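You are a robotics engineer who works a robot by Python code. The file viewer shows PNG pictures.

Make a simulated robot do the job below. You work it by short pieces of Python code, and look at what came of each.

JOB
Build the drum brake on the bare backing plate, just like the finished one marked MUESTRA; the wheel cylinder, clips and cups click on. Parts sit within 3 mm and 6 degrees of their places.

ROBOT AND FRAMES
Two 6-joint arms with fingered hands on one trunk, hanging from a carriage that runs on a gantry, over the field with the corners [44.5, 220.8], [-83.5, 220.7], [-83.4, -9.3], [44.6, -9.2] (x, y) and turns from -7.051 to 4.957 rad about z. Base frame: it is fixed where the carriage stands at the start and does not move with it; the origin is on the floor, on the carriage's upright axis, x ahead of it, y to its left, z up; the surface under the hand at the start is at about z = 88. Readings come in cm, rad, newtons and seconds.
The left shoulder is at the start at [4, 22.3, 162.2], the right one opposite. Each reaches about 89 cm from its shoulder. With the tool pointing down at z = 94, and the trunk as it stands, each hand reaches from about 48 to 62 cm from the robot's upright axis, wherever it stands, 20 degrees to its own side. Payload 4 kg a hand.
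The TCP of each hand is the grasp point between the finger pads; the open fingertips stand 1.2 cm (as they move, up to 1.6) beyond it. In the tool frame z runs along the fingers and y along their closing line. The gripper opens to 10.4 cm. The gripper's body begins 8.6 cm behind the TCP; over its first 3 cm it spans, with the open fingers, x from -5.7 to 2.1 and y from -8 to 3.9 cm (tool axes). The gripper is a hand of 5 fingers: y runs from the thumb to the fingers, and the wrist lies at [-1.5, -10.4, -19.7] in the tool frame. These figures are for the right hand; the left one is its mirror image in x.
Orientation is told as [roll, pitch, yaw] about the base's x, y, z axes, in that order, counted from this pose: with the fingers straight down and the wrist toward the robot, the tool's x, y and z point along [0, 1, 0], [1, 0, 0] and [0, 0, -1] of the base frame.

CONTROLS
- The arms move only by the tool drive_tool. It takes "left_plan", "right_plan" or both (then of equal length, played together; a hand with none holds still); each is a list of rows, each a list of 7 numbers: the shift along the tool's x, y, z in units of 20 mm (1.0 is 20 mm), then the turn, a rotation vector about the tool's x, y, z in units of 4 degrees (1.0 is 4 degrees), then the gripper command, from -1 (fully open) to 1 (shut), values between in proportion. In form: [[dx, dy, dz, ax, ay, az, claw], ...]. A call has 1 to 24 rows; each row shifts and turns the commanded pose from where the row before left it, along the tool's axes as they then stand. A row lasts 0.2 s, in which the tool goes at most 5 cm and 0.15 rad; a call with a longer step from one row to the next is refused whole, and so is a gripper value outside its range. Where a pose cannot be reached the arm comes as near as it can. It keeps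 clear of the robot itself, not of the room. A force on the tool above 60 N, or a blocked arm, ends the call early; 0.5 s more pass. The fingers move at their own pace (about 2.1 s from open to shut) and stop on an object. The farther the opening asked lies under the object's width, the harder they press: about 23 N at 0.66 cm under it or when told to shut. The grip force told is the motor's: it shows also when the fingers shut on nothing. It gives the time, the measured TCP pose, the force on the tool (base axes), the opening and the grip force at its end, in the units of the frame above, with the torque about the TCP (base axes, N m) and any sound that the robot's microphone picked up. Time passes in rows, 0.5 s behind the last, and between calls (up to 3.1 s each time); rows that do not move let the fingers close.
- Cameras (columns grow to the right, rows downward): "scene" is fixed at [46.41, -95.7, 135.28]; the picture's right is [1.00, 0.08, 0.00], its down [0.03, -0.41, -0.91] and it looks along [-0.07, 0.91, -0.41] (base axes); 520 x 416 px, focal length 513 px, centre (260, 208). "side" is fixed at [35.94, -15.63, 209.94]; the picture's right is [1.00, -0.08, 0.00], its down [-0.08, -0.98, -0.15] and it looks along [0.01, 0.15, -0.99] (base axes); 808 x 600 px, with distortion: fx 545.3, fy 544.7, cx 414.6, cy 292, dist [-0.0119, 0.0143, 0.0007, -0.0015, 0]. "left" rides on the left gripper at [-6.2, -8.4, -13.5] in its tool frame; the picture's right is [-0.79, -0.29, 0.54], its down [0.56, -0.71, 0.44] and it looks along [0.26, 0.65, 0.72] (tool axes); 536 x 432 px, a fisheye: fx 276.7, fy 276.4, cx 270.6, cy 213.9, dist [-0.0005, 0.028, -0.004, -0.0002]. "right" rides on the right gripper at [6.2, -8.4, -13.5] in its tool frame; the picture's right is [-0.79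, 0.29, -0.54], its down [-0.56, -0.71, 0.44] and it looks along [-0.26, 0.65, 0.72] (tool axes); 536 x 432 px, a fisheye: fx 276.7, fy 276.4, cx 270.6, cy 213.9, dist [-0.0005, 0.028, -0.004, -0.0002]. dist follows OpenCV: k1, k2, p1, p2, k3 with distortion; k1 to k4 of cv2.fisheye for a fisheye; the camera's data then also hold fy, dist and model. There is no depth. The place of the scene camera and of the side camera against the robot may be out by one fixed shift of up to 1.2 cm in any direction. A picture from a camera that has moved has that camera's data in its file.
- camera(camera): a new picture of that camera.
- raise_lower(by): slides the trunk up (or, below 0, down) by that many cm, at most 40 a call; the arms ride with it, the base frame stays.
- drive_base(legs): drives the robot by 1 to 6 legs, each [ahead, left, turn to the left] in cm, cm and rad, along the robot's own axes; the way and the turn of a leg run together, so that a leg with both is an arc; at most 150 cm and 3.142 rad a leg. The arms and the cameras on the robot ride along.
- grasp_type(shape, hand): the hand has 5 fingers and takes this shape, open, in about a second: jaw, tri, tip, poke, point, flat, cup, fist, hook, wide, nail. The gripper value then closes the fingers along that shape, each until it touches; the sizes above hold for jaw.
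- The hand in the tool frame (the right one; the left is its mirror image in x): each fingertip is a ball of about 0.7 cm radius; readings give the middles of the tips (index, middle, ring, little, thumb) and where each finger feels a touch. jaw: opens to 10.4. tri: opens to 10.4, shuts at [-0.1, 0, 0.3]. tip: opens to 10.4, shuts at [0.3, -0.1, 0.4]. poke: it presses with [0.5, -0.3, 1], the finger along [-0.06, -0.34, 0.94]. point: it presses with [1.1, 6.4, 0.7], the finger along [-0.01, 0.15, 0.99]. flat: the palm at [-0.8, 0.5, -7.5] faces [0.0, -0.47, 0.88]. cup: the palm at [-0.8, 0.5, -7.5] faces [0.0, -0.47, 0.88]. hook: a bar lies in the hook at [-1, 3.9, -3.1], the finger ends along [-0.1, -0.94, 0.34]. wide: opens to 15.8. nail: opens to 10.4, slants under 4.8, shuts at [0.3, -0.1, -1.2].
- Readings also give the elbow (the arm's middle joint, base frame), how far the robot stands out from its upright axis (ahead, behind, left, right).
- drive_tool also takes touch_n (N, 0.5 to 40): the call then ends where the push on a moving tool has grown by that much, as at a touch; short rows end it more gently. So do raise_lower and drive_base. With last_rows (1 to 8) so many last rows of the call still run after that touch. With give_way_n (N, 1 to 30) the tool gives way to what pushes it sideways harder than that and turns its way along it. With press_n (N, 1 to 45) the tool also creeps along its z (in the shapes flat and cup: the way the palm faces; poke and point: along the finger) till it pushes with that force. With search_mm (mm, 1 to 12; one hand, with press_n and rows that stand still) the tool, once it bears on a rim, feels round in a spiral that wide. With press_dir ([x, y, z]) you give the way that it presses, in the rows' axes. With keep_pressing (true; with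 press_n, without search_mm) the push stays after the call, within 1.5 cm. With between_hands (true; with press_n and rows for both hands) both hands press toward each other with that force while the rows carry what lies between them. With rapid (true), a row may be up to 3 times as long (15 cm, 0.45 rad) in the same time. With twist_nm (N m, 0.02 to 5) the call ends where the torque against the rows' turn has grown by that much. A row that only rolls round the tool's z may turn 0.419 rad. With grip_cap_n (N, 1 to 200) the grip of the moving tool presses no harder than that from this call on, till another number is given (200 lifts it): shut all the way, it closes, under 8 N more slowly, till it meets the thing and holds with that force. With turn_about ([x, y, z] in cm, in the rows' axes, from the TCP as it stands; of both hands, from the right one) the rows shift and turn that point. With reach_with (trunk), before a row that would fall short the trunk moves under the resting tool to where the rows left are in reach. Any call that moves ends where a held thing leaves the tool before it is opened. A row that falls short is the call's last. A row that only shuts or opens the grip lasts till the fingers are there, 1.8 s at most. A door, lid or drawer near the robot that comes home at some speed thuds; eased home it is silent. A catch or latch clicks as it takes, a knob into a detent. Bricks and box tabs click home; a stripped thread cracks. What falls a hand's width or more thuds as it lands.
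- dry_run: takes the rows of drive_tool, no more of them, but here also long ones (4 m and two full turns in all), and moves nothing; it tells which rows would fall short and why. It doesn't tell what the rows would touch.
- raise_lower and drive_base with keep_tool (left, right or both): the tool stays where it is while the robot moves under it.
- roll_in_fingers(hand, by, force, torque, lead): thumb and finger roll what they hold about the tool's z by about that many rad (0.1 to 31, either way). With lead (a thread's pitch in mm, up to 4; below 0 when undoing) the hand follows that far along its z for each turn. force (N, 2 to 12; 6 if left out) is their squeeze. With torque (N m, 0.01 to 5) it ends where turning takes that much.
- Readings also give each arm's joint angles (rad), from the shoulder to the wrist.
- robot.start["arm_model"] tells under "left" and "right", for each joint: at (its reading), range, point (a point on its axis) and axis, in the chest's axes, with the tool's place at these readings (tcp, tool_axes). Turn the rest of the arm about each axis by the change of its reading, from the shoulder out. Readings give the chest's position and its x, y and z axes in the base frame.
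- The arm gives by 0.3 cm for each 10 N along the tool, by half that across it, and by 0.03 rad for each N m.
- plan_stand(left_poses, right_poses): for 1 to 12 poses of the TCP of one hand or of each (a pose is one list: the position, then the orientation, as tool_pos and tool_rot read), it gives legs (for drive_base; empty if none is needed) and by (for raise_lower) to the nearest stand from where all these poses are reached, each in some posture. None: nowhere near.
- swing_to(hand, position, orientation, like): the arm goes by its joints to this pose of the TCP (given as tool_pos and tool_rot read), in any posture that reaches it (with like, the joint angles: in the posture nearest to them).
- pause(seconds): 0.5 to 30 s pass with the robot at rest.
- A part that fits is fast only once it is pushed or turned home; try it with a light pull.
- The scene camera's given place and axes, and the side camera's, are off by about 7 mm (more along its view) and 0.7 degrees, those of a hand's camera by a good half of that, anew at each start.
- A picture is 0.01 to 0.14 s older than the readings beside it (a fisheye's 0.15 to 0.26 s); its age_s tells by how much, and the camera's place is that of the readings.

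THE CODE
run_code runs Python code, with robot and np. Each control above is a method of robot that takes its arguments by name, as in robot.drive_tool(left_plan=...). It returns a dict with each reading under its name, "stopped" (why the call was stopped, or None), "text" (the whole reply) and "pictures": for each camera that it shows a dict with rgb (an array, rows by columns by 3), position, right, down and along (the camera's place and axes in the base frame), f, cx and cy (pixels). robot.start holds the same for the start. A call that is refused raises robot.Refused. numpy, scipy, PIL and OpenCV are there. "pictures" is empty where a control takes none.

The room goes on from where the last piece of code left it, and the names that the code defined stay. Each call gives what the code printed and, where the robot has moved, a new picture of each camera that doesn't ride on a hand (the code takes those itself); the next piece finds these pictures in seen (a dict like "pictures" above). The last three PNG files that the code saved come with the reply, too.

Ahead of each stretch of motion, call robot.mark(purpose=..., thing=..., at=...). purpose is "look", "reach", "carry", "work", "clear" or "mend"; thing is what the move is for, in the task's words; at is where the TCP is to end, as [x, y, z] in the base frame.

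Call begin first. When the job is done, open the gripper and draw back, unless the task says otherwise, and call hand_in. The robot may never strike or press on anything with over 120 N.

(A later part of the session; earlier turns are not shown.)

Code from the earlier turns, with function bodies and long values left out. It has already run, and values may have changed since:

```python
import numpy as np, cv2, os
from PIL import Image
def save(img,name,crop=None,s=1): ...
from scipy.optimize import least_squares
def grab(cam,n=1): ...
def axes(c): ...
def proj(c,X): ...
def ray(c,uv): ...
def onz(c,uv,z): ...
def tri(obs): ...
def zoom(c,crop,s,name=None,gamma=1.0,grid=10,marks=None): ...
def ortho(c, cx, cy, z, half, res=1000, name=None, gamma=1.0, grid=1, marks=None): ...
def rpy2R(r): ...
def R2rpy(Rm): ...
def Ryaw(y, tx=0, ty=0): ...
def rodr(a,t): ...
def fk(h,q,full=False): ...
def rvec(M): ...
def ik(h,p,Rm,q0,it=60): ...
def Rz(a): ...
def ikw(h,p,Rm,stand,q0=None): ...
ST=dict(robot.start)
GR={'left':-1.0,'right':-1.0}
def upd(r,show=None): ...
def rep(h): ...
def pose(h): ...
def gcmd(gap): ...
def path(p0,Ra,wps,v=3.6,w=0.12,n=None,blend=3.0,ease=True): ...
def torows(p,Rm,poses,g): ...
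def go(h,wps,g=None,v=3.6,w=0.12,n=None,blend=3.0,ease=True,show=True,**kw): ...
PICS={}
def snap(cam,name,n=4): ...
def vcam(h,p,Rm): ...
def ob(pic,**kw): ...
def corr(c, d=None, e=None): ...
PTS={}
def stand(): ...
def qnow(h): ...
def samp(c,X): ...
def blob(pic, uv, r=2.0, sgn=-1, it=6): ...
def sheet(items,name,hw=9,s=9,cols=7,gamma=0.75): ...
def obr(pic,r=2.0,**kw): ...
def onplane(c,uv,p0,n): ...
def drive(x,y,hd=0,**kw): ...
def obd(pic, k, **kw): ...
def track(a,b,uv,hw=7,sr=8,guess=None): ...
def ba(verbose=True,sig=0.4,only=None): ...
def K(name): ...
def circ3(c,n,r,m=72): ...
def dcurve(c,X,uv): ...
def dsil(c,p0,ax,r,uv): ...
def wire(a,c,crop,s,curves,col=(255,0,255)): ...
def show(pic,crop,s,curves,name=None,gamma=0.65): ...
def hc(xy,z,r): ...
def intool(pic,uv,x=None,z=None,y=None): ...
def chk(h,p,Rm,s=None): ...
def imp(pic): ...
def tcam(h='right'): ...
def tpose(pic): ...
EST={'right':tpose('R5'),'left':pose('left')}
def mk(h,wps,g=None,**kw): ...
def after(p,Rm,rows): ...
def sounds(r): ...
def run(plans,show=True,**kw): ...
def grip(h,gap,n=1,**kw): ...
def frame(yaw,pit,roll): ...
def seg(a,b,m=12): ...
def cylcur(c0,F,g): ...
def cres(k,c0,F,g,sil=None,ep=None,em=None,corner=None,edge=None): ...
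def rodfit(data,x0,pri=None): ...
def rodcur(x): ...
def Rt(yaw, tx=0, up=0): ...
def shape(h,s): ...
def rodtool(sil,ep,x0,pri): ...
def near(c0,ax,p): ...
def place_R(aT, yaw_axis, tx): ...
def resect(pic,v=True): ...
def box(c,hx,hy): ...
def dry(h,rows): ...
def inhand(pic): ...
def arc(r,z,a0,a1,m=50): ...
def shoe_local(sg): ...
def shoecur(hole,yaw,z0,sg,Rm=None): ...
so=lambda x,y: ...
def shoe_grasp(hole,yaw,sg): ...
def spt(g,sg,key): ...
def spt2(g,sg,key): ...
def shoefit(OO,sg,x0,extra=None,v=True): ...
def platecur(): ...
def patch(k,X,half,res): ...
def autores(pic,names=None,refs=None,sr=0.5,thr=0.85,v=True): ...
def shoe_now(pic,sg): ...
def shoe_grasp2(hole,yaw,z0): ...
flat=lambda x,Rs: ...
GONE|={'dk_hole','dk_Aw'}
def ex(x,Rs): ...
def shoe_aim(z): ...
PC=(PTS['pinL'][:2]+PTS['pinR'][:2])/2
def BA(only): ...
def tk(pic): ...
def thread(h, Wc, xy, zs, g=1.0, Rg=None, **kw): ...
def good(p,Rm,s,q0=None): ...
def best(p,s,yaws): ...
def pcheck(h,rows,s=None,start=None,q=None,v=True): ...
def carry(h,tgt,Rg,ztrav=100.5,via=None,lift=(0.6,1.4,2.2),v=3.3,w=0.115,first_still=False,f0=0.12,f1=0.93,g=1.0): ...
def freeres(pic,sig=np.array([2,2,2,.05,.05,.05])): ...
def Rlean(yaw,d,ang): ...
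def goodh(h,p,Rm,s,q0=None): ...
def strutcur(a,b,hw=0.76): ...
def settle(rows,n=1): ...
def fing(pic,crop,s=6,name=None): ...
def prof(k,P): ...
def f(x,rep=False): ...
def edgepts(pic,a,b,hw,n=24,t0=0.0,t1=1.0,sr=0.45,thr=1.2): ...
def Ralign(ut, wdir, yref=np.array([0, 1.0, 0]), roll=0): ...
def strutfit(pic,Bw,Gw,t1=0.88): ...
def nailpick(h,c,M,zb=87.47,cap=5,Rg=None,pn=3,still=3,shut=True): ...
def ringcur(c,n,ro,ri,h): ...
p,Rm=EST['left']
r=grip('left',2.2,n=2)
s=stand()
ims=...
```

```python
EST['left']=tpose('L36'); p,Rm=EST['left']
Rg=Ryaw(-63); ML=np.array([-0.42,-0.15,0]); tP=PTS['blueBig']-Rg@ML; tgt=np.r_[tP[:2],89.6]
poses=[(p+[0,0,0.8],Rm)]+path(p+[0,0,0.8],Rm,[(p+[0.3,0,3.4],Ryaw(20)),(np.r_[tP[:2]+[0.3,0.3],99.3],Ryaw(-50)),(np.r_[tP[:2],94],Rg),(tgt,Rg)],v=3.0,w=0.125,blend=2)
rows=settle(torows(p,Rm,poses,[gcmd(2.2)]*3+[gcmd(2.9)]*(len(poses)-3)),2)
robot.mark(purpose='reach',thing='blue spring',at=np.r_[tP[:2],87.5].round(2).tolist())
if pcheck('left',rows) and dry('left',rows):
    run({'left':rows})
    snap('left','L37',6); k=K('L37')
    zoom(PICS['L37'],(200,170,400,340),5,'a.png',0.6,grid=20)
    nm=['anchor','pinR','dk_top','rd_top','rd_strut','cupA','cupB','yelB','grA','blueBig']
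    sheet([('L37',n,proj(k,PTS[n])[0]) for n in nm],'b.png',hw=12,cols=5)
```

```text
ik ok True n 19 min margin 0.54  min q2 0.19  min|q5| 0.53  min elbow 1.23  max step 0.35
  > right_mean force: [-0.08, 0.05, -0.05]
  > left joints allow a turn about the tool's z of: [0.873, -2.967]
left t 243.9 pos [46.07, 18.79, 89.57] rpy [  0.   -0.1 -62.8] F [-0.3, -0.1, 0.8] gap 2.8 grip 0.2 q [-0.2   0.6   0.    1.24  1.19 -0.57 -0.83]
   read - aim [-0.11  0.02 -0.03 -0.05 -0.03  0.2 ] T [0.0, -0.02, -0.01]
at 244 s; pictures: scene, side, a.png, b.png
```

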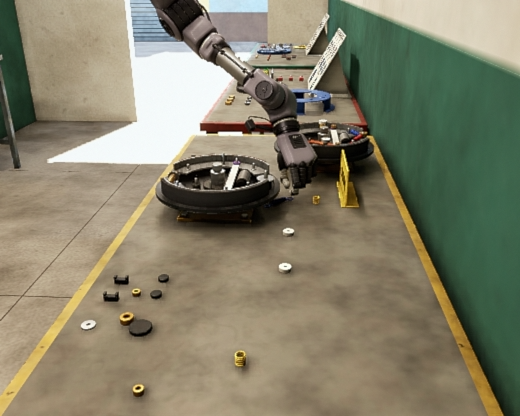

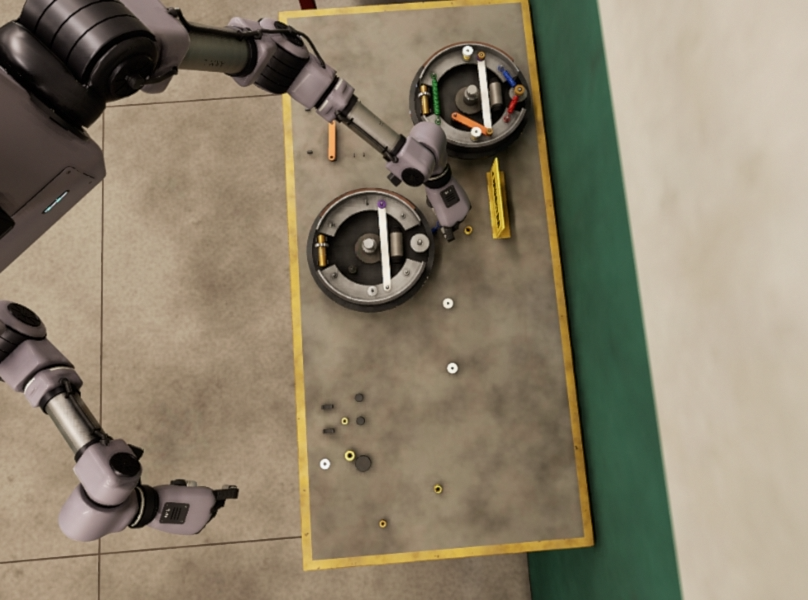

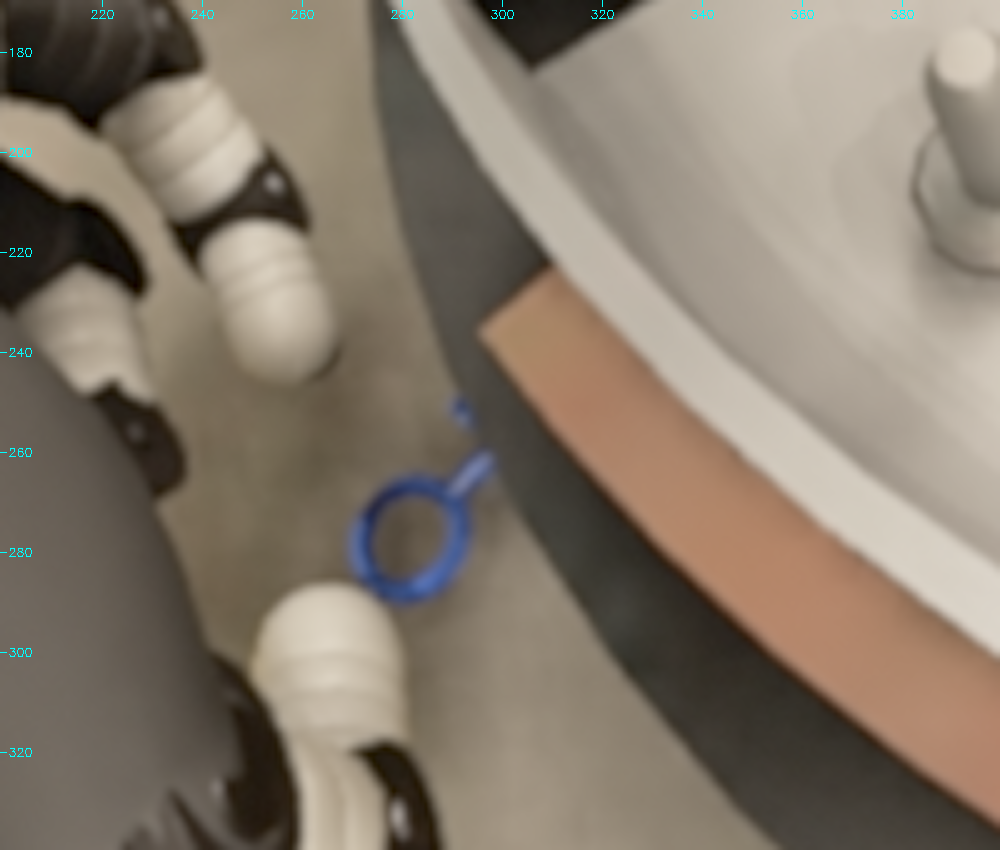

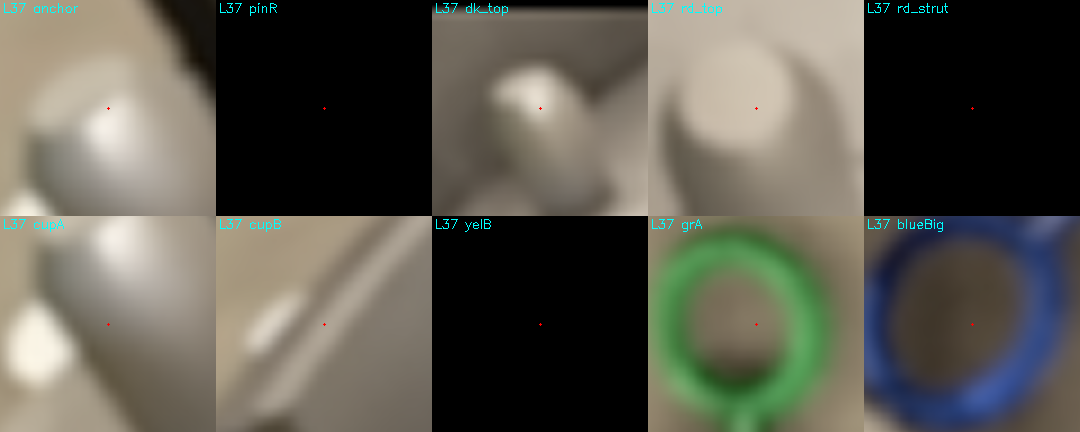

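```python
k=K('L37'); obd('L37',k,anchor=(-26,-12),dk_top=(-14,-20),grA=(-15,4)); uvT=proj(k,PTS['rd_top'])[0]+np.array([-20,-13])/9; ob('L37',rd_top=uvT)
resect('L37'); k=K('L37'); EST['left']=tpose('L37'); c=onz(k,(281.6,277.3),88.07); print(c,EST['left'][0])
r=nailpick('left',c,np.array([-0.45,-0.17]))
GONE.add('blueBig')
```

```text
L37 [0.11 0.01 0.09] [-0.07  0.02  0.06] {'anchor': 0.4, 'grA': 0.0, 'dk_top': 0.5, 'rd_top': 0.1}
[45.69322255 18.69596173 88.07      ] [46.08784182 18.82452973 89.49261952]
  > left joints allow a turn about the tool's z of: [0.698, -0.349]
  > right_mean force: [0.01, -0.22, 0.48]
  > left joints allow a turn about the tool's z of: [0.698, -0.349]
left t 246.1 pos [46.17, 18.79, 87.59] rpy [  0.   -0.1 -62.8] F [0.5, 0.1, 2.2] gap 2.81 grip 0.1 q [-0.13  0.57  0.    1.12  1.25 -0.57 -0.96]
   read - aim [-0.    0.04 -0.13 -0.11  0.13  0.22] T [-0.05, -0.01, 0.01]
[[-1.05, 1.62, -0.44], None, None, None, [-0.56, -1.82, -0.49]]
  > left joints allow a turn about the tool's z of: [0.524, -0.349]
left t 247.6 pos [46.17, 18.67, 87.48] rpy [  0.   -0.1 -62.8] F [-0.2, 0.2, 3.9] gap 1.25 grip 5.0 q [-0.13  0.57  0.    1.11  1.25 -0.57 -0.96]
   read - aim [ 0.   -0.12 -0.11  0.    0.    0.  ] T [0.03, 0.0, 0.03]
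[[-0.64, 1.11, -1.24], [1.0, -0.44, -5.24], [2.62, -0.69, -6.04], [4.24, -0.97, -6.58], [-0.17, -1.68, -1.24]] [[-0.7, 0.55, -0.76], None, None, None, [-0.28, -1.2, -0.67]]
at 248 s; pictures: scene, side
```

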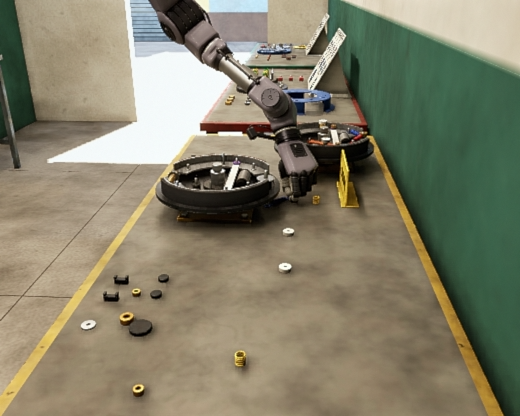

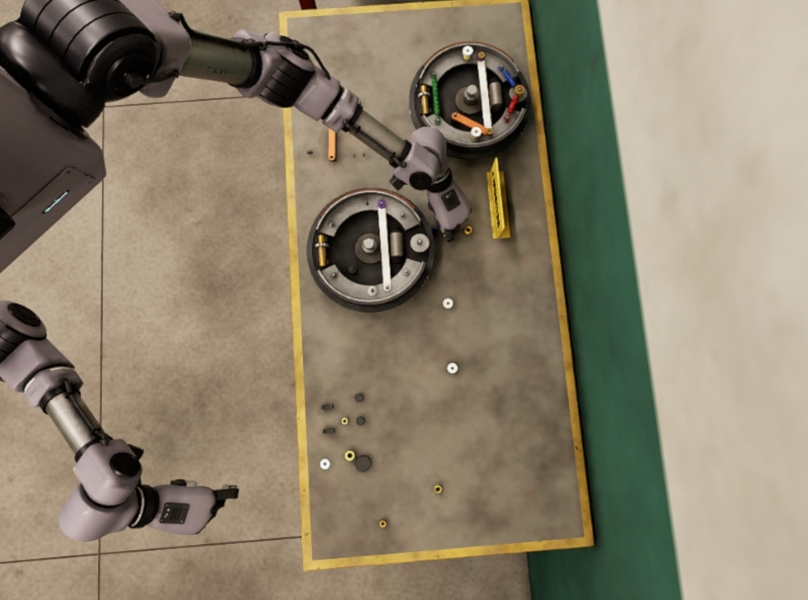

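```python
EST['left']=(pose('left')[0]-[0,0,0.08],pose('left')[1]); p,Rm=EST['left']; PR=np.array([-0.49,-0.32,0])
R1=Ryaw(-72); R2=Ryaw(-90)
w1=np.array([47.0,19.2,87.9])-R1@PR; w2=np.array([48.5,19.1,87.72])-R2@PR
poses=[(p+[0,0,0.35],Rm)]+path(p+[0,0,0.35],Rm,[(w1,R1),(w2,R2)],v=0.8,w=0.1,blend=1)
rows=torows(p,Rm,poses,1.0)
robot.mark(purpose='work',thing='blue spring',at=w2.round(2).tolist())
if pcheck('left',rows):
    r=run({'left':rows},touch_n=4); print(r.get('left_touch'))
    grip('left',2.7)
    snap('left','L38',6); k=K('L38')
    zoom(PICS['L38'],(220,170,400,330),6,'a.png',0.6,grid=20)
    nm=['anchor','pinR','dk_top','rd_top','rd_strut','cupA','cupB','yelB','grA','spindle']
    sheet([('L38',n,proj(k,PTS[n])[0]) for n in nm],'b.png',hw=12,cols=5)
```

```text
ik ok False n 8 min margin 0.34  min q2 0.57  min|q5| 0.57  min elbow 0.38  max step 0.19
at 248 s; pictures: none, as the robot has not moved
```

```python
s=stand()
for xy,y in(([48.5,19.1],-80),([48.3,19.3],-78),([48.3,18.6],-82),([48.4,19.8],-72),([48.3,18.0],-85)):
    Rg=Ryaw(y); P=np.r_[xy,87.72]-Rg@PR; q,ok,mg=ikw('left',P,Rg,s,qnow('left')); ax=np.radians(225.6+y+63); mid=np.array(xy)+3.5*np.array([np.cos(ax),np.sin(ax)])
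    Rq=Ryaw(np.degrees(ax)-270+12); th=mid+(Rq@[0.42,-4.6,0])[:2]
    print(xy,y,ok,q.round(2),'mid',mid.round(1),np.linalg.norm(mid-PC).round(1),'thumb',np.linalg.norm(th-PC).round(1),'yaw',round(np.degrees(ax)-258))
```

```text
[48.5, 19.1] -80 True [ 0.16  0.6   0.72  1.49 -0.86 -1.55] mid [45.4 17.4] 16.5 thumb 15.7 yaw -49
[48.3, 19.3] -78 True [ 0.11  0.61  0.77  1.49 -0.83 -1.49] mid [45.3 17.5] 16.4 thumb 15.5 yaw -47
[48.3, 18.6] -82 True [ 0.17  0.6   0.7   1.48 -0.88 -1.58] mid [45.2 17. ] 16.2 thumb 15.4 yaw -51
[48.4, 19.8] -72 True [ 0.05  0.61  0.85  1.47 -0.74 -1.35] mid [45.6 17.7] 16.8 thumb 15.3 yaw -41
[48.3, 18.0] -85 True [ 0.22  0.59  0.64  1.46 -0.92 -1.65] mid [45.1 16.6] 16.0 thumb 15.4 yaw -54
at 248 s; pictures: none, as the robot has not moved
```

```python
R1=Ryaw(-70); R2=Ryaw(-81)
w1=np.array([47.0,19.1,87.9])-R1@PR; w2=np.array([48.7,18.9,87.72])-R2@PR
poses=[(p+[0,0,0.35],Rm)]+path(p+[0,0,0.35],Rm,[(w1,R1),(w2,R2)],v=0.8,w=0.1,blend=1)
rows=torows(p,Rm,poses,1.0)
robot.mark(purpose='work',thing='blue spring',at=w2.round(2).tolist())
if pcheck('left',rows) and dry('left',rows):
    r=run({'left':rows},touch_n=4); print(r.get('left_touch'))
    grip('left',2.7)
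    snap('left','L38',6); k=K('L38')
    zoom(PICS['L38'],(220,170,400,330),6,'a.png',0.6,grid=20)
    nm=['anchor','pinR','dk_top','rd_top','rd_strut','cupA','cupB','yelB','grA','spindle']
    sheet([('L38',n,proj(k,PTS[n])[0]) for n in nm],'b.png',hw=12,cols=5)
```

```text
ik ok True n 7 min margin 0.64  min q2 0.57  min|q5| 0.57  min elbow 0.67  max step 0.16
  > left joints allow a turn about the tool's z of: [0.0, -0.698]
left t 249.7 pos [49.31, 18.49, 87.77] rpy [  0.1   0.2 -81.4] F [0.2, 0.4, 0.0] gap 1.11 grip 5.0 q [ 0.19  0.6   0.    0.67  1.48 -0.88 -1.59]
   read - aim [ 0.08 -0.17  0.05  0.24 -0.02 -0.42] T [0.0, 0.03, -0.03]
[[-0.73, 0.61, -0.66], None, None, None, [-0.35, -1.22, -0.5]]
  > right_mean force: [-0.08, -0.08, -0.05]
  > left joints allow a turn about the tool's z of: [0.0, -0.698]
left t 250.9 pos [49.28, 18.49, 87.76] rpy [  0.1   0.2 -81.4] F [-0.1, 0.7, -0.4] gap 2.76 grip 0.0 q [ 0.19  0.6   0.    0.67  1.48 -0.88 -1.59]
   read - aim [ 0.05 -0.17  0.04  0.24 -0.02 -0.42] T [-0.01, 0.05, -0.02]
at 251 s; pictures: scene, side, a.png, b.png
```

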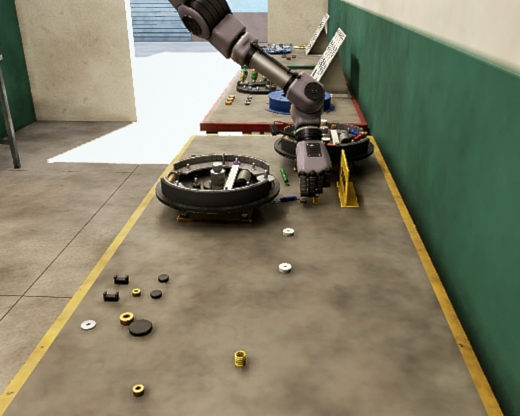

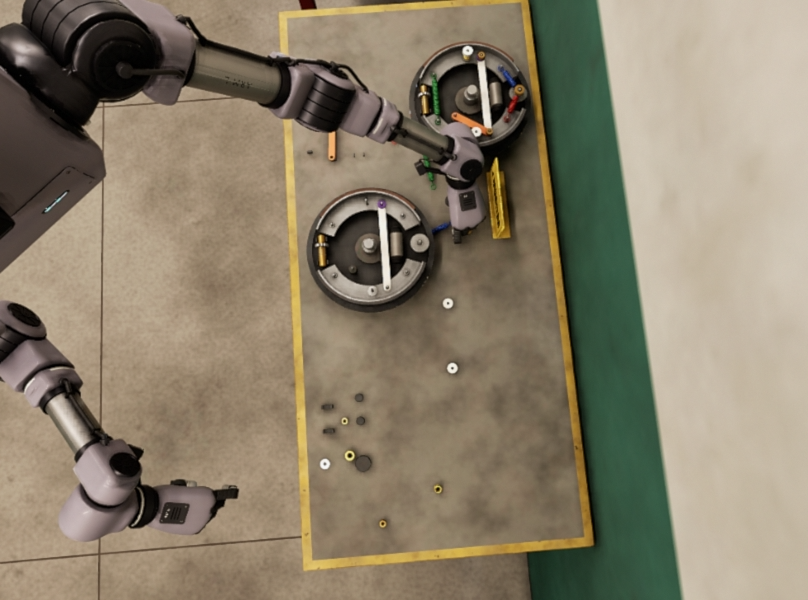

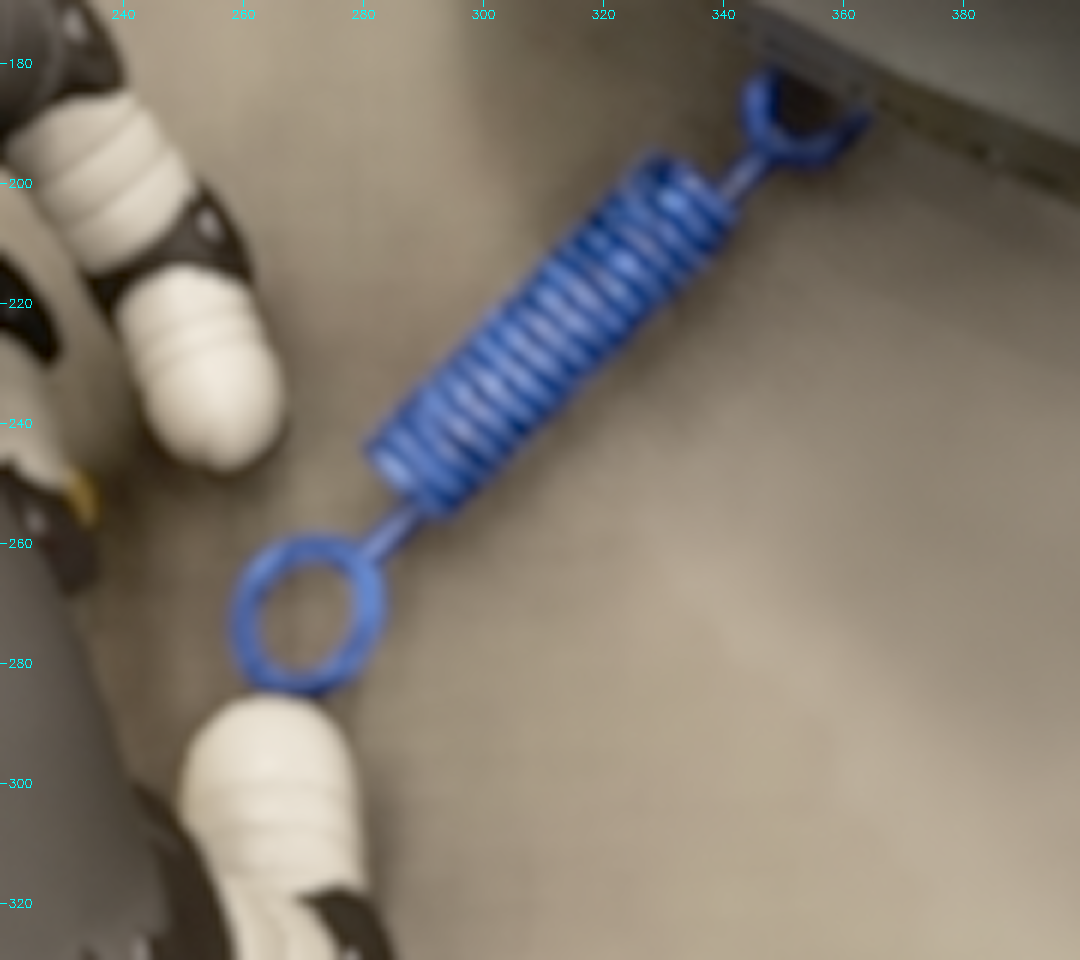

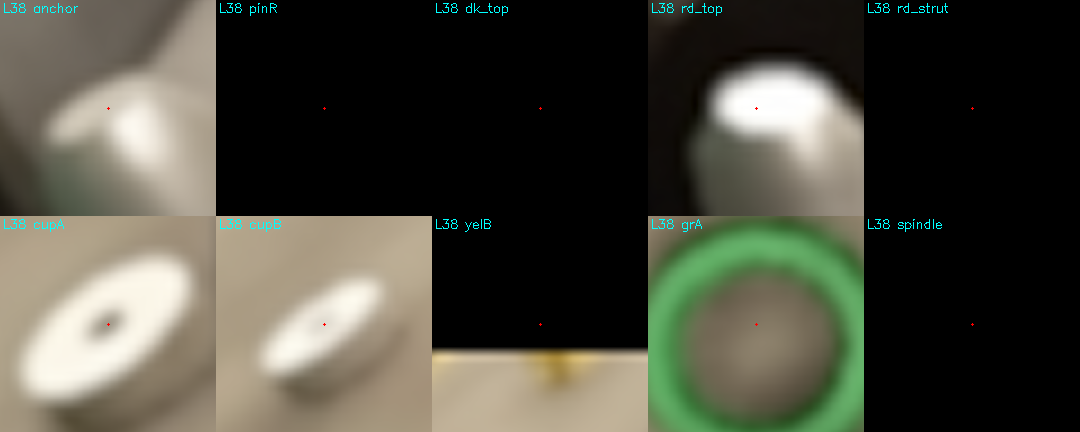

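```python
k=K('L38'); obd('L38',k,anchor=(-8,-2),rd_top=(14,-8),cupA=(-3,2),cupB=(-2,1),grA=(5,22)); resect('L38'); k=K('L38'); print(tpose('L38')[0])
a=onz(k,(270.8,272),88.06); b=onz(k,(353.7,186.7),88.06); print(a,b,np.linalg.norm(a-b),np.degrees(np.arctan2(*(b-a)[1::-1])))
def springcur(a,b,ra=0.76,rb=0.58,t0=1.65,t1=1.4,r=0.55,up=0.45,roll=0):
    u=(b-a)/np.linalg.norm(b-a); n=np.cross([0,0,1.],u); n/=np.linalg.norm(n); w=rodr(u,np.radians(roll))@np.cross(u,n)
    return [circ3(a,w,ra),circ3(b,w,rb),circ3(a+t0*u+up*w,u,r),circ3(b-t1*u+up*w,u,r),np.array([a+ra*u,b-rb*u])]
show('L38',(240,170,380,300),7,springcur(a,b),'a.png',0.6)
```

```text
L38 [ 0.02 -0.05  0.11] [ 0.05 -0.02  0.07] {'anchor': 0.5, 'cupA': 0.0, 'grA': 0.1, 'cupB': 0.1, 'rd_top': 0.3}
[49.33543051 18.59786674 87.69532067]
[48.67032179 18.86170264 88.06      ] [42.22244982 16.08362303 88.06      ] 7.020881655900182 -156.69110139144792
at 251 s; pictures: a.png
```

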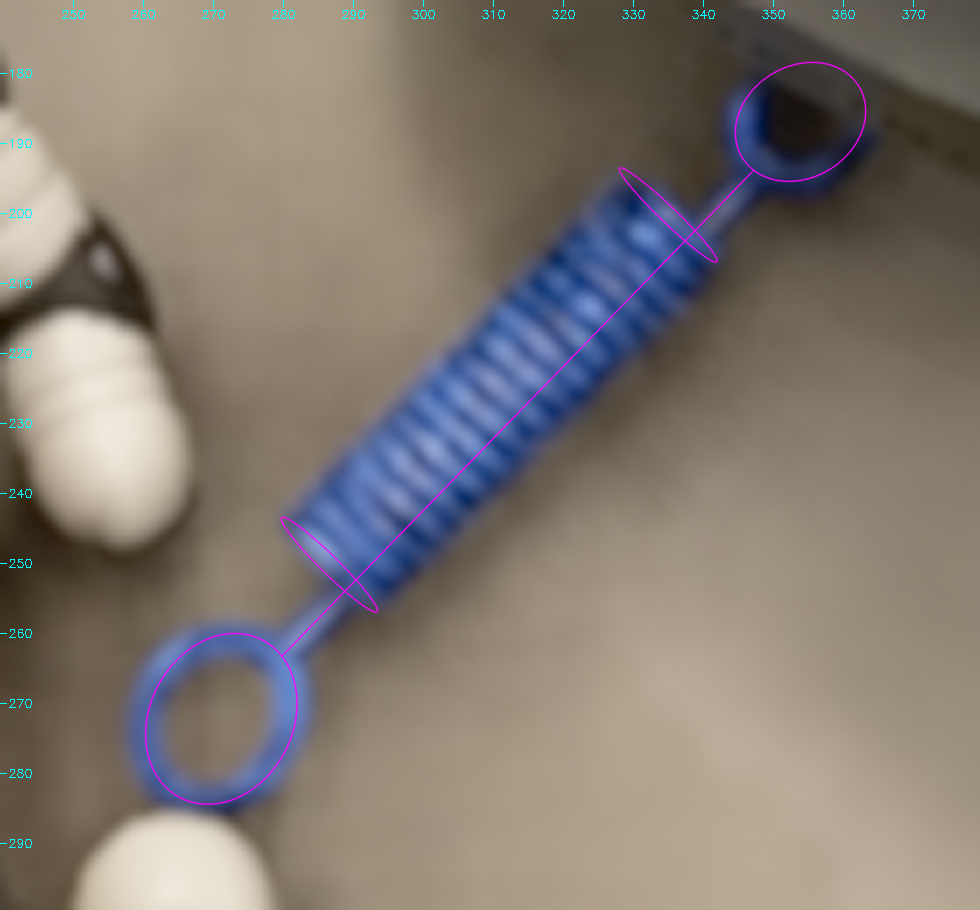

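```python
EST['left']=tpose('L38'); p,Rm=EST['left']; u=(b-a)/np.linalg.norm(b-a); Gm=a+3.53*u
Rg=Ryaw(-52.5); MS=np.array([-0.37,-0.22,0]); tg=Gm-Rg@MS; tg[2]=87.75
robot.mark(purpose='reach',thing='blue spring',at=tg.round(2).tolist())
rows=mk('left',[((p+tg)/2+[0,0,0.7],Ryaw(-63)),(tg,Rg)],v=1.2,w=0.11,blend=1.5)
if pcheck('left',rows):
    r=run({'left':rows},touch_n=4)
    if not r.get('stopped'):
        r=run({'left':[[0,0,0,0,0,0,GR['left']]]*3},press_n=2.5); print(r.get('left_touch'))
        r=grip('left',0,grip_cap_n=6,press_n=2); print(ST['left_fingertips'],r.get('left_touch'))
    snap('side','S53',8); zoom(PICS['S53'],(415,195,485,255),12,'a.png',0.6)
```

```text
ik ok True n 7 min margin 0.72  min q2 0.50  min|q5| 0.48  min elbow 0.76  max step 0.20
  > left joints allow a turn about the tool's z of: [0.873, -0.175]
left t 253.0 pos [45.81, 17.6, 87.63] rpy [ -0.1  -0.2 -52.2] F [0.4, 0.4, -0.3] gap 2.8 grip 0.1 q [-0.18  0.5   0.    1.2   0.94 -0.47 -0.55]
   read - aim [-0.05  0.08 -0.12 -0.22 -0.09  0.3 ] T [0.01, -0.03, -0.03]
  > right_mean force: [0.2, 0.1, 0.21]
  > left joints allow a turn about the tool's z of: [0.873, -0.175]
left t 253.9 pos [45.95, 17.46, 87.52] rpy [ -0.1  -0.3 -52.3] F [0.0, 1.6, 2.8] gap 2.85 grip 0.0 q [-0.17  0.5   0.    1.19  0.96 -0.47 -0.57]
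   read - aim [ 0.09 -0.06 -0.23 -0.31 -0.16  0.25] T [0.01, 0.04, -0.02]
[[-1.08, 1.47, -0.49], None, None, None, [-0.45, -1.75, -0.52]]
  > left joints allow a turn about the tool's z of: [0.873, -0.175]
left t 254.6 pos [45.95, 17.46, 87.49] rpy [ -0.1  -0.3 -52.3] F [0.3, 0.4, 2.3] gap 1.83 grip 0.0 q [-0.17  0.5   0.    1.18  0.96 -0.47 -0.57]
   read - aim [ 0.    0.   -0.03  0.    0.    0.  ] T [0.03, 0.03, 0.02]
[[-0.65, 1.31, -1.2], [1.07, -0.43, -4.75], [2.61, -0.71, -5.59], [4.21, -1.01, -6.19], [-0.02, -1.74, -1.28]] [[-0.69, 1.35, -0.51], None, None, None, [-0.52, -1.36, -0.47]]
at 255 s; pictures: scene, side, a.png
```

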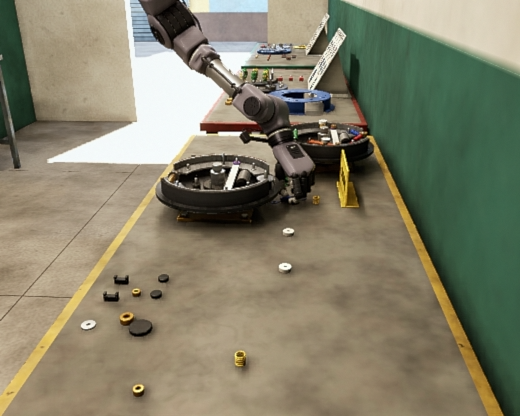

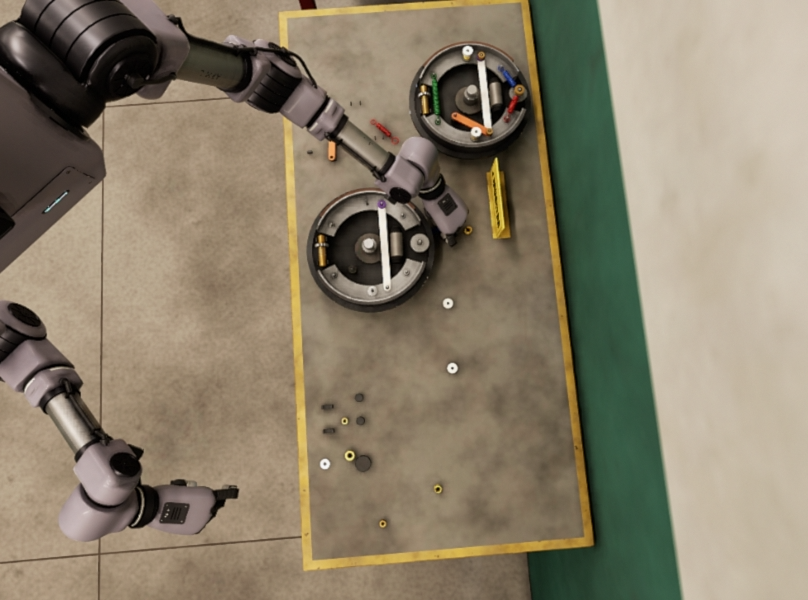

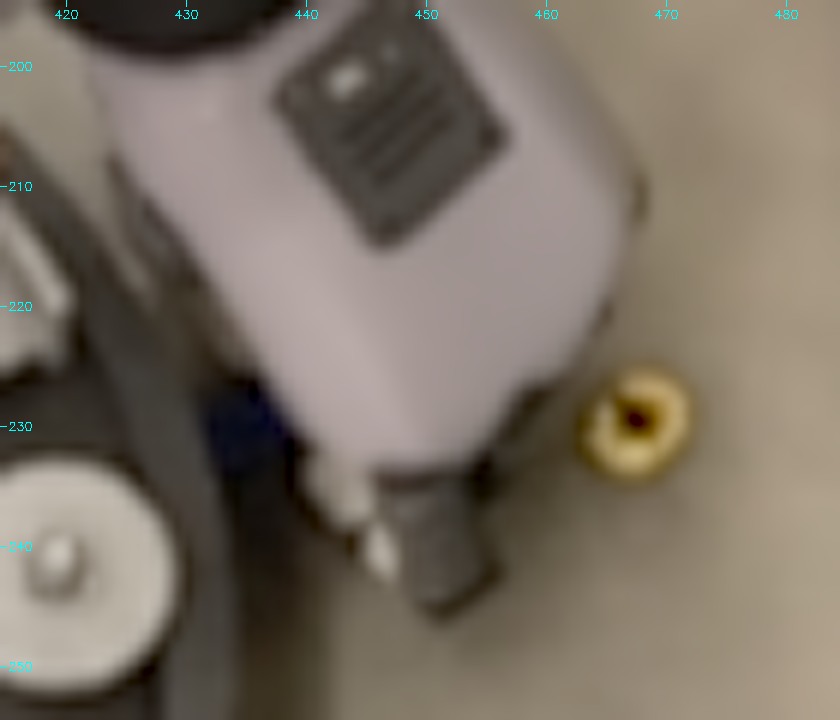

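```python
r=run({'left':[[0,0,0,0,0,0,1.0]]*4},press_n=1.5,grip_cap_n=6); print(ST['left_fingertips'],r.get('left_touch'))
```

```text
> right_mean force: [0.19, 0.12, -0.17]
  > left joints allow a turn about the tool's z of: [0.873, -0.175]
left t 255.9 pos [45.93, 17.46, 87.47] rpy [ -0.1  -0.2 -52.3] F [0.0, 0.6, 0.7] gap 0.9 grip 6.4 q [-0.17  0.5   0.    1.18  0.96 -0.47 -0.57]
   read - aim [-0.02  0.   -0.02  0.09  0.07  0.  ] T [-0.01, 0.02, -0.01]
[[-0.66, 0.81, -1.28], [1.01, -0.43, -5.39], [2.66, -0.73, -6.16], [4.18, -1.04, -6.71], [-0.05, -1.36, -1.42]] [[-0.49, 0.43, -1.32], None, None, None, [-0.3, -0.83, -1.24]]
at 256 s; pictures: scene, side
```

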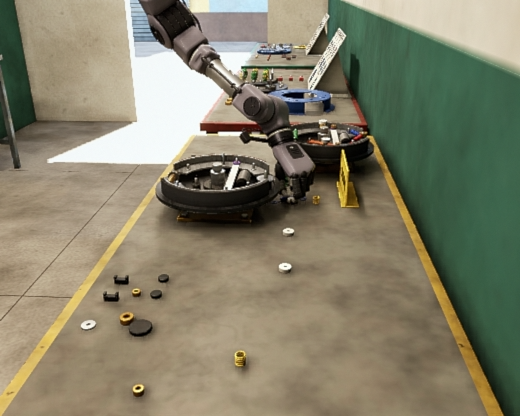

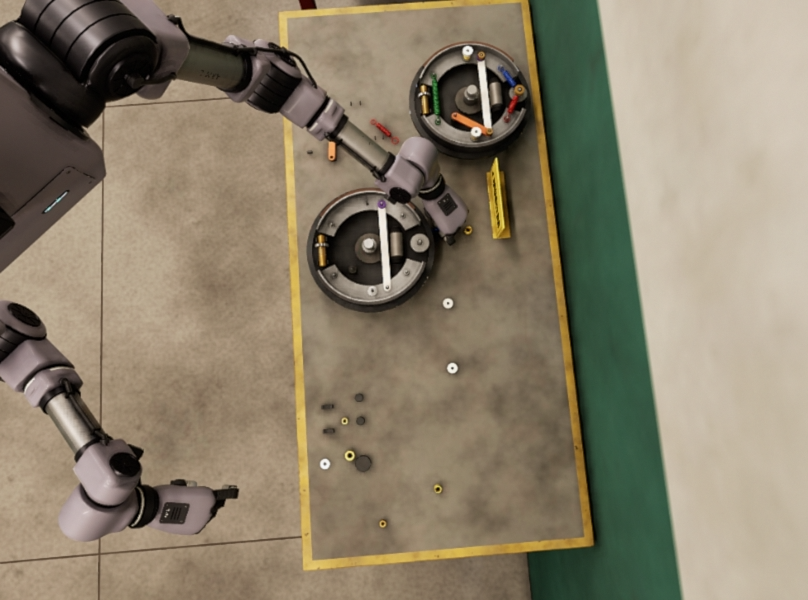

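```python
EST['left']=pose('left'); p,Rm=EST['left']
an=PTS['anchor']; rt=PTS['rd_top']; print(an,rt)
Rg=Ryaw(-138); Gq=an+3.53*(rt-an)/np.linalg.norm((rt-an)[:2]); tgt=np.r_[Gq[:2],97.5]-Rg@np.array([-0.39,-0.2,0])
poses=[(p+[0,0,z],Rm) for z in(0.3,0.9)]
poses+=path(poses[-1][0],Rm,[(p+[2.3,0.7,2.0],Ryaw(-56)),(p+[2.0,0.7,9.5],Ryaw(-72)),(p+[-1.5,0,12.3],Ryaw(-100)),(np.r_[tgt[:2],99.3],Rg),(tgt,Rg)],v=2.4,w=0.11,blend=1.2)
ut_=Rm.T@np.r_[u]; 
for q,Q in poses[:10]: e=q+Q@(np.array([-0.39,-0.2,-0.6])+3.5*ut_); print(e.round(1),np.linalg.norm(e[:2]-PC).round(1))
rows=settle(torows(p,Rm,poses,1.0),2)
robot.mark(purpose='carry',thing='blue spring',at=tgt.round(2).tolist())
if pcheck('left',rows) and dry('left',rows):
    r=run({'left':rows},grip_cap_n=8); print(ST['left_fingertips'],r.get('left_touch'))
    snap('left','L39',6); snap('side','S54',8); snap('scene','C53',8); k=K('L39')
    zoom(PICS['L39'],(180,190,380,340),5,'a.png',0.6,grid=20)
    nm=['anchor','pinR','pinL','post','dk_top','dk_strut','rd_top','rd_strut','rd_low','dk_low','cupA','lugiL']
    sheet([('L39',n,proj(k,PTS[n])[0]) for n in nm],'b.png',hw=10,cols=6)
    Image.fromarray(np.hstack([zoom(PICS['C53'],(240,145,285,190),14,None,0.6),zoom(PICS['S54'],(390,205,435,250),14,None,0.6)])).save('c.png')
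```

```text
[40.32496382 12.72087722 97.16396134] [37.08 18.97 96.65]
[42.3 16.  88.4] 13.1
[42.3 16.  89. ] 13.1
[43.3 16.4 89.5] 14.2
[44.4 17.1 91. ] 15.5
[44.2 17.4 93.4] 15.4
[44.1 17.7 95.8] 15.4
[43.7 18.1 97.7] 15.1
[43.  18.4 98.4] 14.6
[42.3 18.6 99. ] 14.1
[41.7 18.9 99.6] 13.6
ik ok True n 21 min margin 0.53  min q2 0.50  min|q5| 0.47  min elbow 1.20  max step 0.12
  > right_mean force: [-0.01, -0.16, -0.62]
  > left joints allow a turn about the tool's z of: [0.873, -4.363]
left t 260.3 pos [38.83, 15.47, 97.48] rpy [ 2.000e-01 -1.000e-01 -1.381e+02] F [0.6, 0.7, -0.6] gap 0.62 grip 7.9 q [-0.08  0.66  0.    1.43  1.32 -1.47 -1.76]
   read - aim [ 0.02  0.04 -0.02 -0.2  -0.03 -0.08] T [-0.01, 0.01, -0.01]
[[-0.75, 0.81, -1.21], [1.03, -0.3, -5.9], [2.69, -0.48, -6.53], [4.33, -0.76, -6.97], [-0.01, -1.33, -1.33]] [[-0.49, 0.33, -1.21], None, None, None, [-0.2, -0.83, -1.23]]
at 260 s; pictures: scene, side, a.png, b.png, c.png
```

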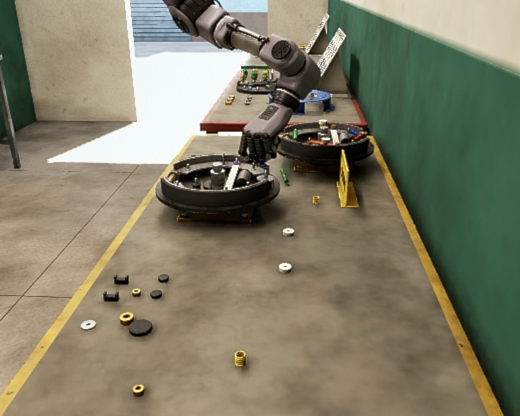

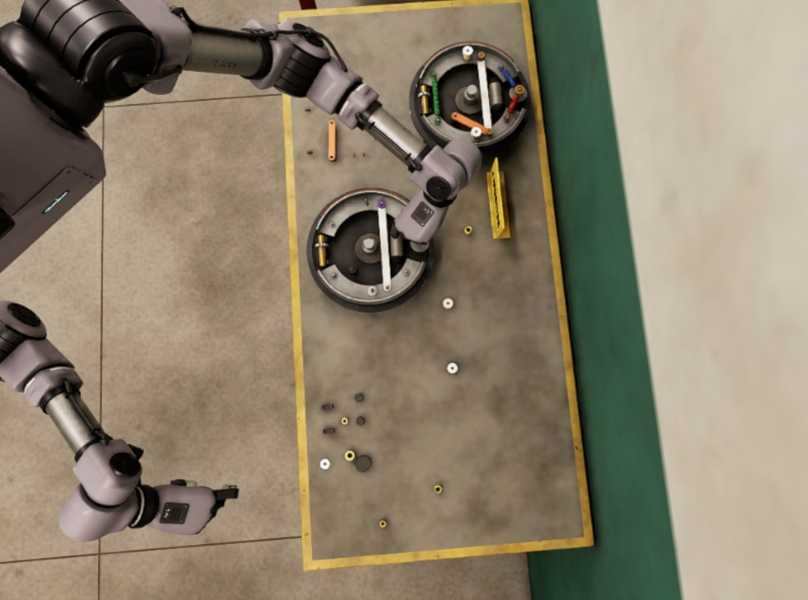

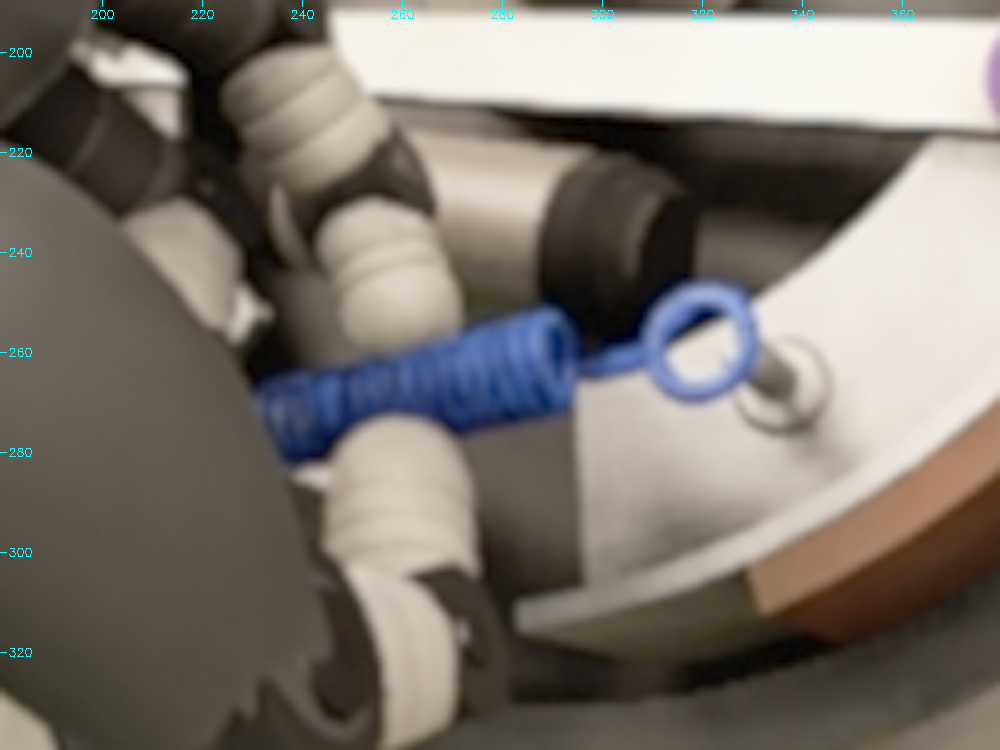

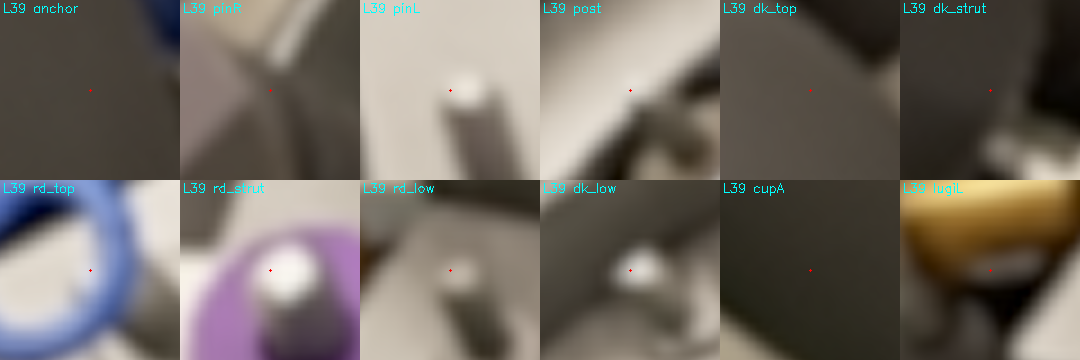

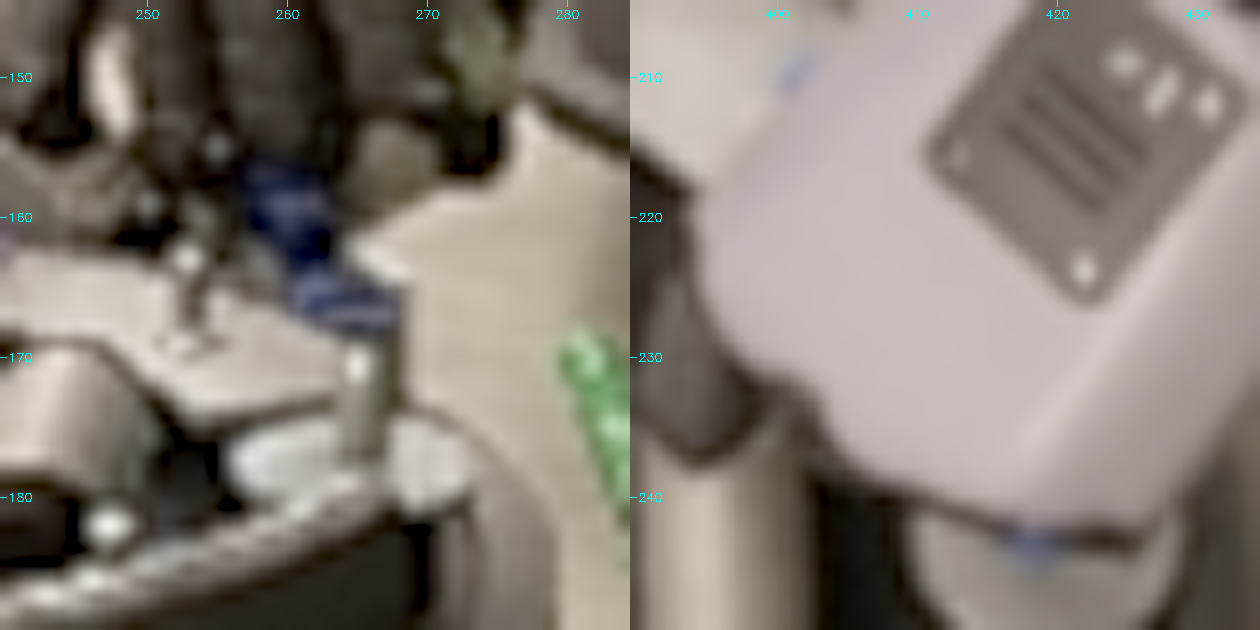

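```python
k=K('L39')
obd('L39',k,pinL=(15,0),rd_strut=(16,2),rd_low=(10,3),dk_low=(8,-2))
sheet([('L39','sp',proj(k,PTS['spindle'])[0])],'c.png',hw=20,cols=1)
for n in('rd_low',): PTS[n]=PTS['rd_low_old'].copy()
resect('L39'); k=K('L39'); p,Rm=tpose('L39'); print(p)
def blue(c): return (c['rgbf'][...,2]-c['rgbf'][...,0])
def fitspring(obs,x0,L=7.02,prior=None,**kw):
    # x: big ring centre, heading, pitch, roll ; obs: (camera, along, up, side, pixel, sigma)
    def fr(x):
        u=np.array([np.cos(x[3])*np.cos(x[4]),np.sin(x[3])*np.cos(x[4]),np.sin(x[4])]); n=np.cross([0,0,1.],u); n/=np.linalg.norm(n); Q=rodr(u,x[5]); return u,Q@n,Q@np.cross(u,n)
    def f(x):
        u,n,w=fr(x); r=[(proj(c,x[:3]+al*u+up*w+sd*n)[0]-uv)/sg for c,al,up,sd,uv,sg in obs]
        if prior is not None: r.append((x[:3]+prior[0]*u+prior[1]*w-prior[2])/prior[3])
        r.append([x[5]/0.3]); return np.concatenate(r)
    s=least_squares(f,x0); x=s.x; u,n,w=fr(x); print('res',s.fun.round(1)); print('big',x[:3].round(2),'small',(x[:3]+L*u).round(2),'hd,pitch,roll',np.degrees(x[3:]).round(1))
    return x[:3],x[:3]+L*u,np.degrees(x[5])
obs=[(k,7.02,0,0,np.array([319.7,258.0]),0.4),(k,5.55,0.45,0,np.array([289.5,261.5]),0.8),(k,2.0,0.45,0,np.array([240,273.0]),np.array([5,0.7])),(k,5.9,0,0,np.array([299.5,262.5]),np.array([3,0.5])),
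     (K('C53'),0,0,0,np.array([264.3,166.3]),0.35)]
A_,B_,roll=fitspring(obs,np.r_[40.3,12.7,98,np.radians(117.6),0,0],prior=(3.53,0.5,p+Rm@[-0.35,-0.25,-1.15],np.array([.2,.2,.15])))
cur=springcur(A_,B_,roll=roll)
Image.fromarray(np.hstack([show('L39',(225,230,350,290),8,cur+[hc(PTS['rd_top'],96.65,.17),hc(PTS['rd_top'],95.35,.28),hc(PTS['rd_top'],95.35,.6)],None,0.6),show('C53',(250,150,280,180),16,cur+[hc(PTS['anchor'],97.16,.3)],None,0.6),show('S54',(395,205,430,253),10,cur,None,0.6)])).save('a.png')
```

```text
L39 [-0.08 -0.01  0.03] [ 0.01 -0.04 -0.01] {'pinL': 0.1, 'dk_low': 0.2, 'rd_strut': 0.2, 'rd_low': 0.3}
[38.85626057 15.49801459 97.52657722]
res [-1.1 -0.1  2.  -0.4  0.2  0.4  0.5  0.3 -0.6 -0.4 -0.3  0.5  0.1 -0.2]
big [40.07 12.78 98.01] small [37.5  19.31 98.38] hd,pitch,roll [111.5   3.   -3.3]
at 260 s; pictures: c.png, a.png
```

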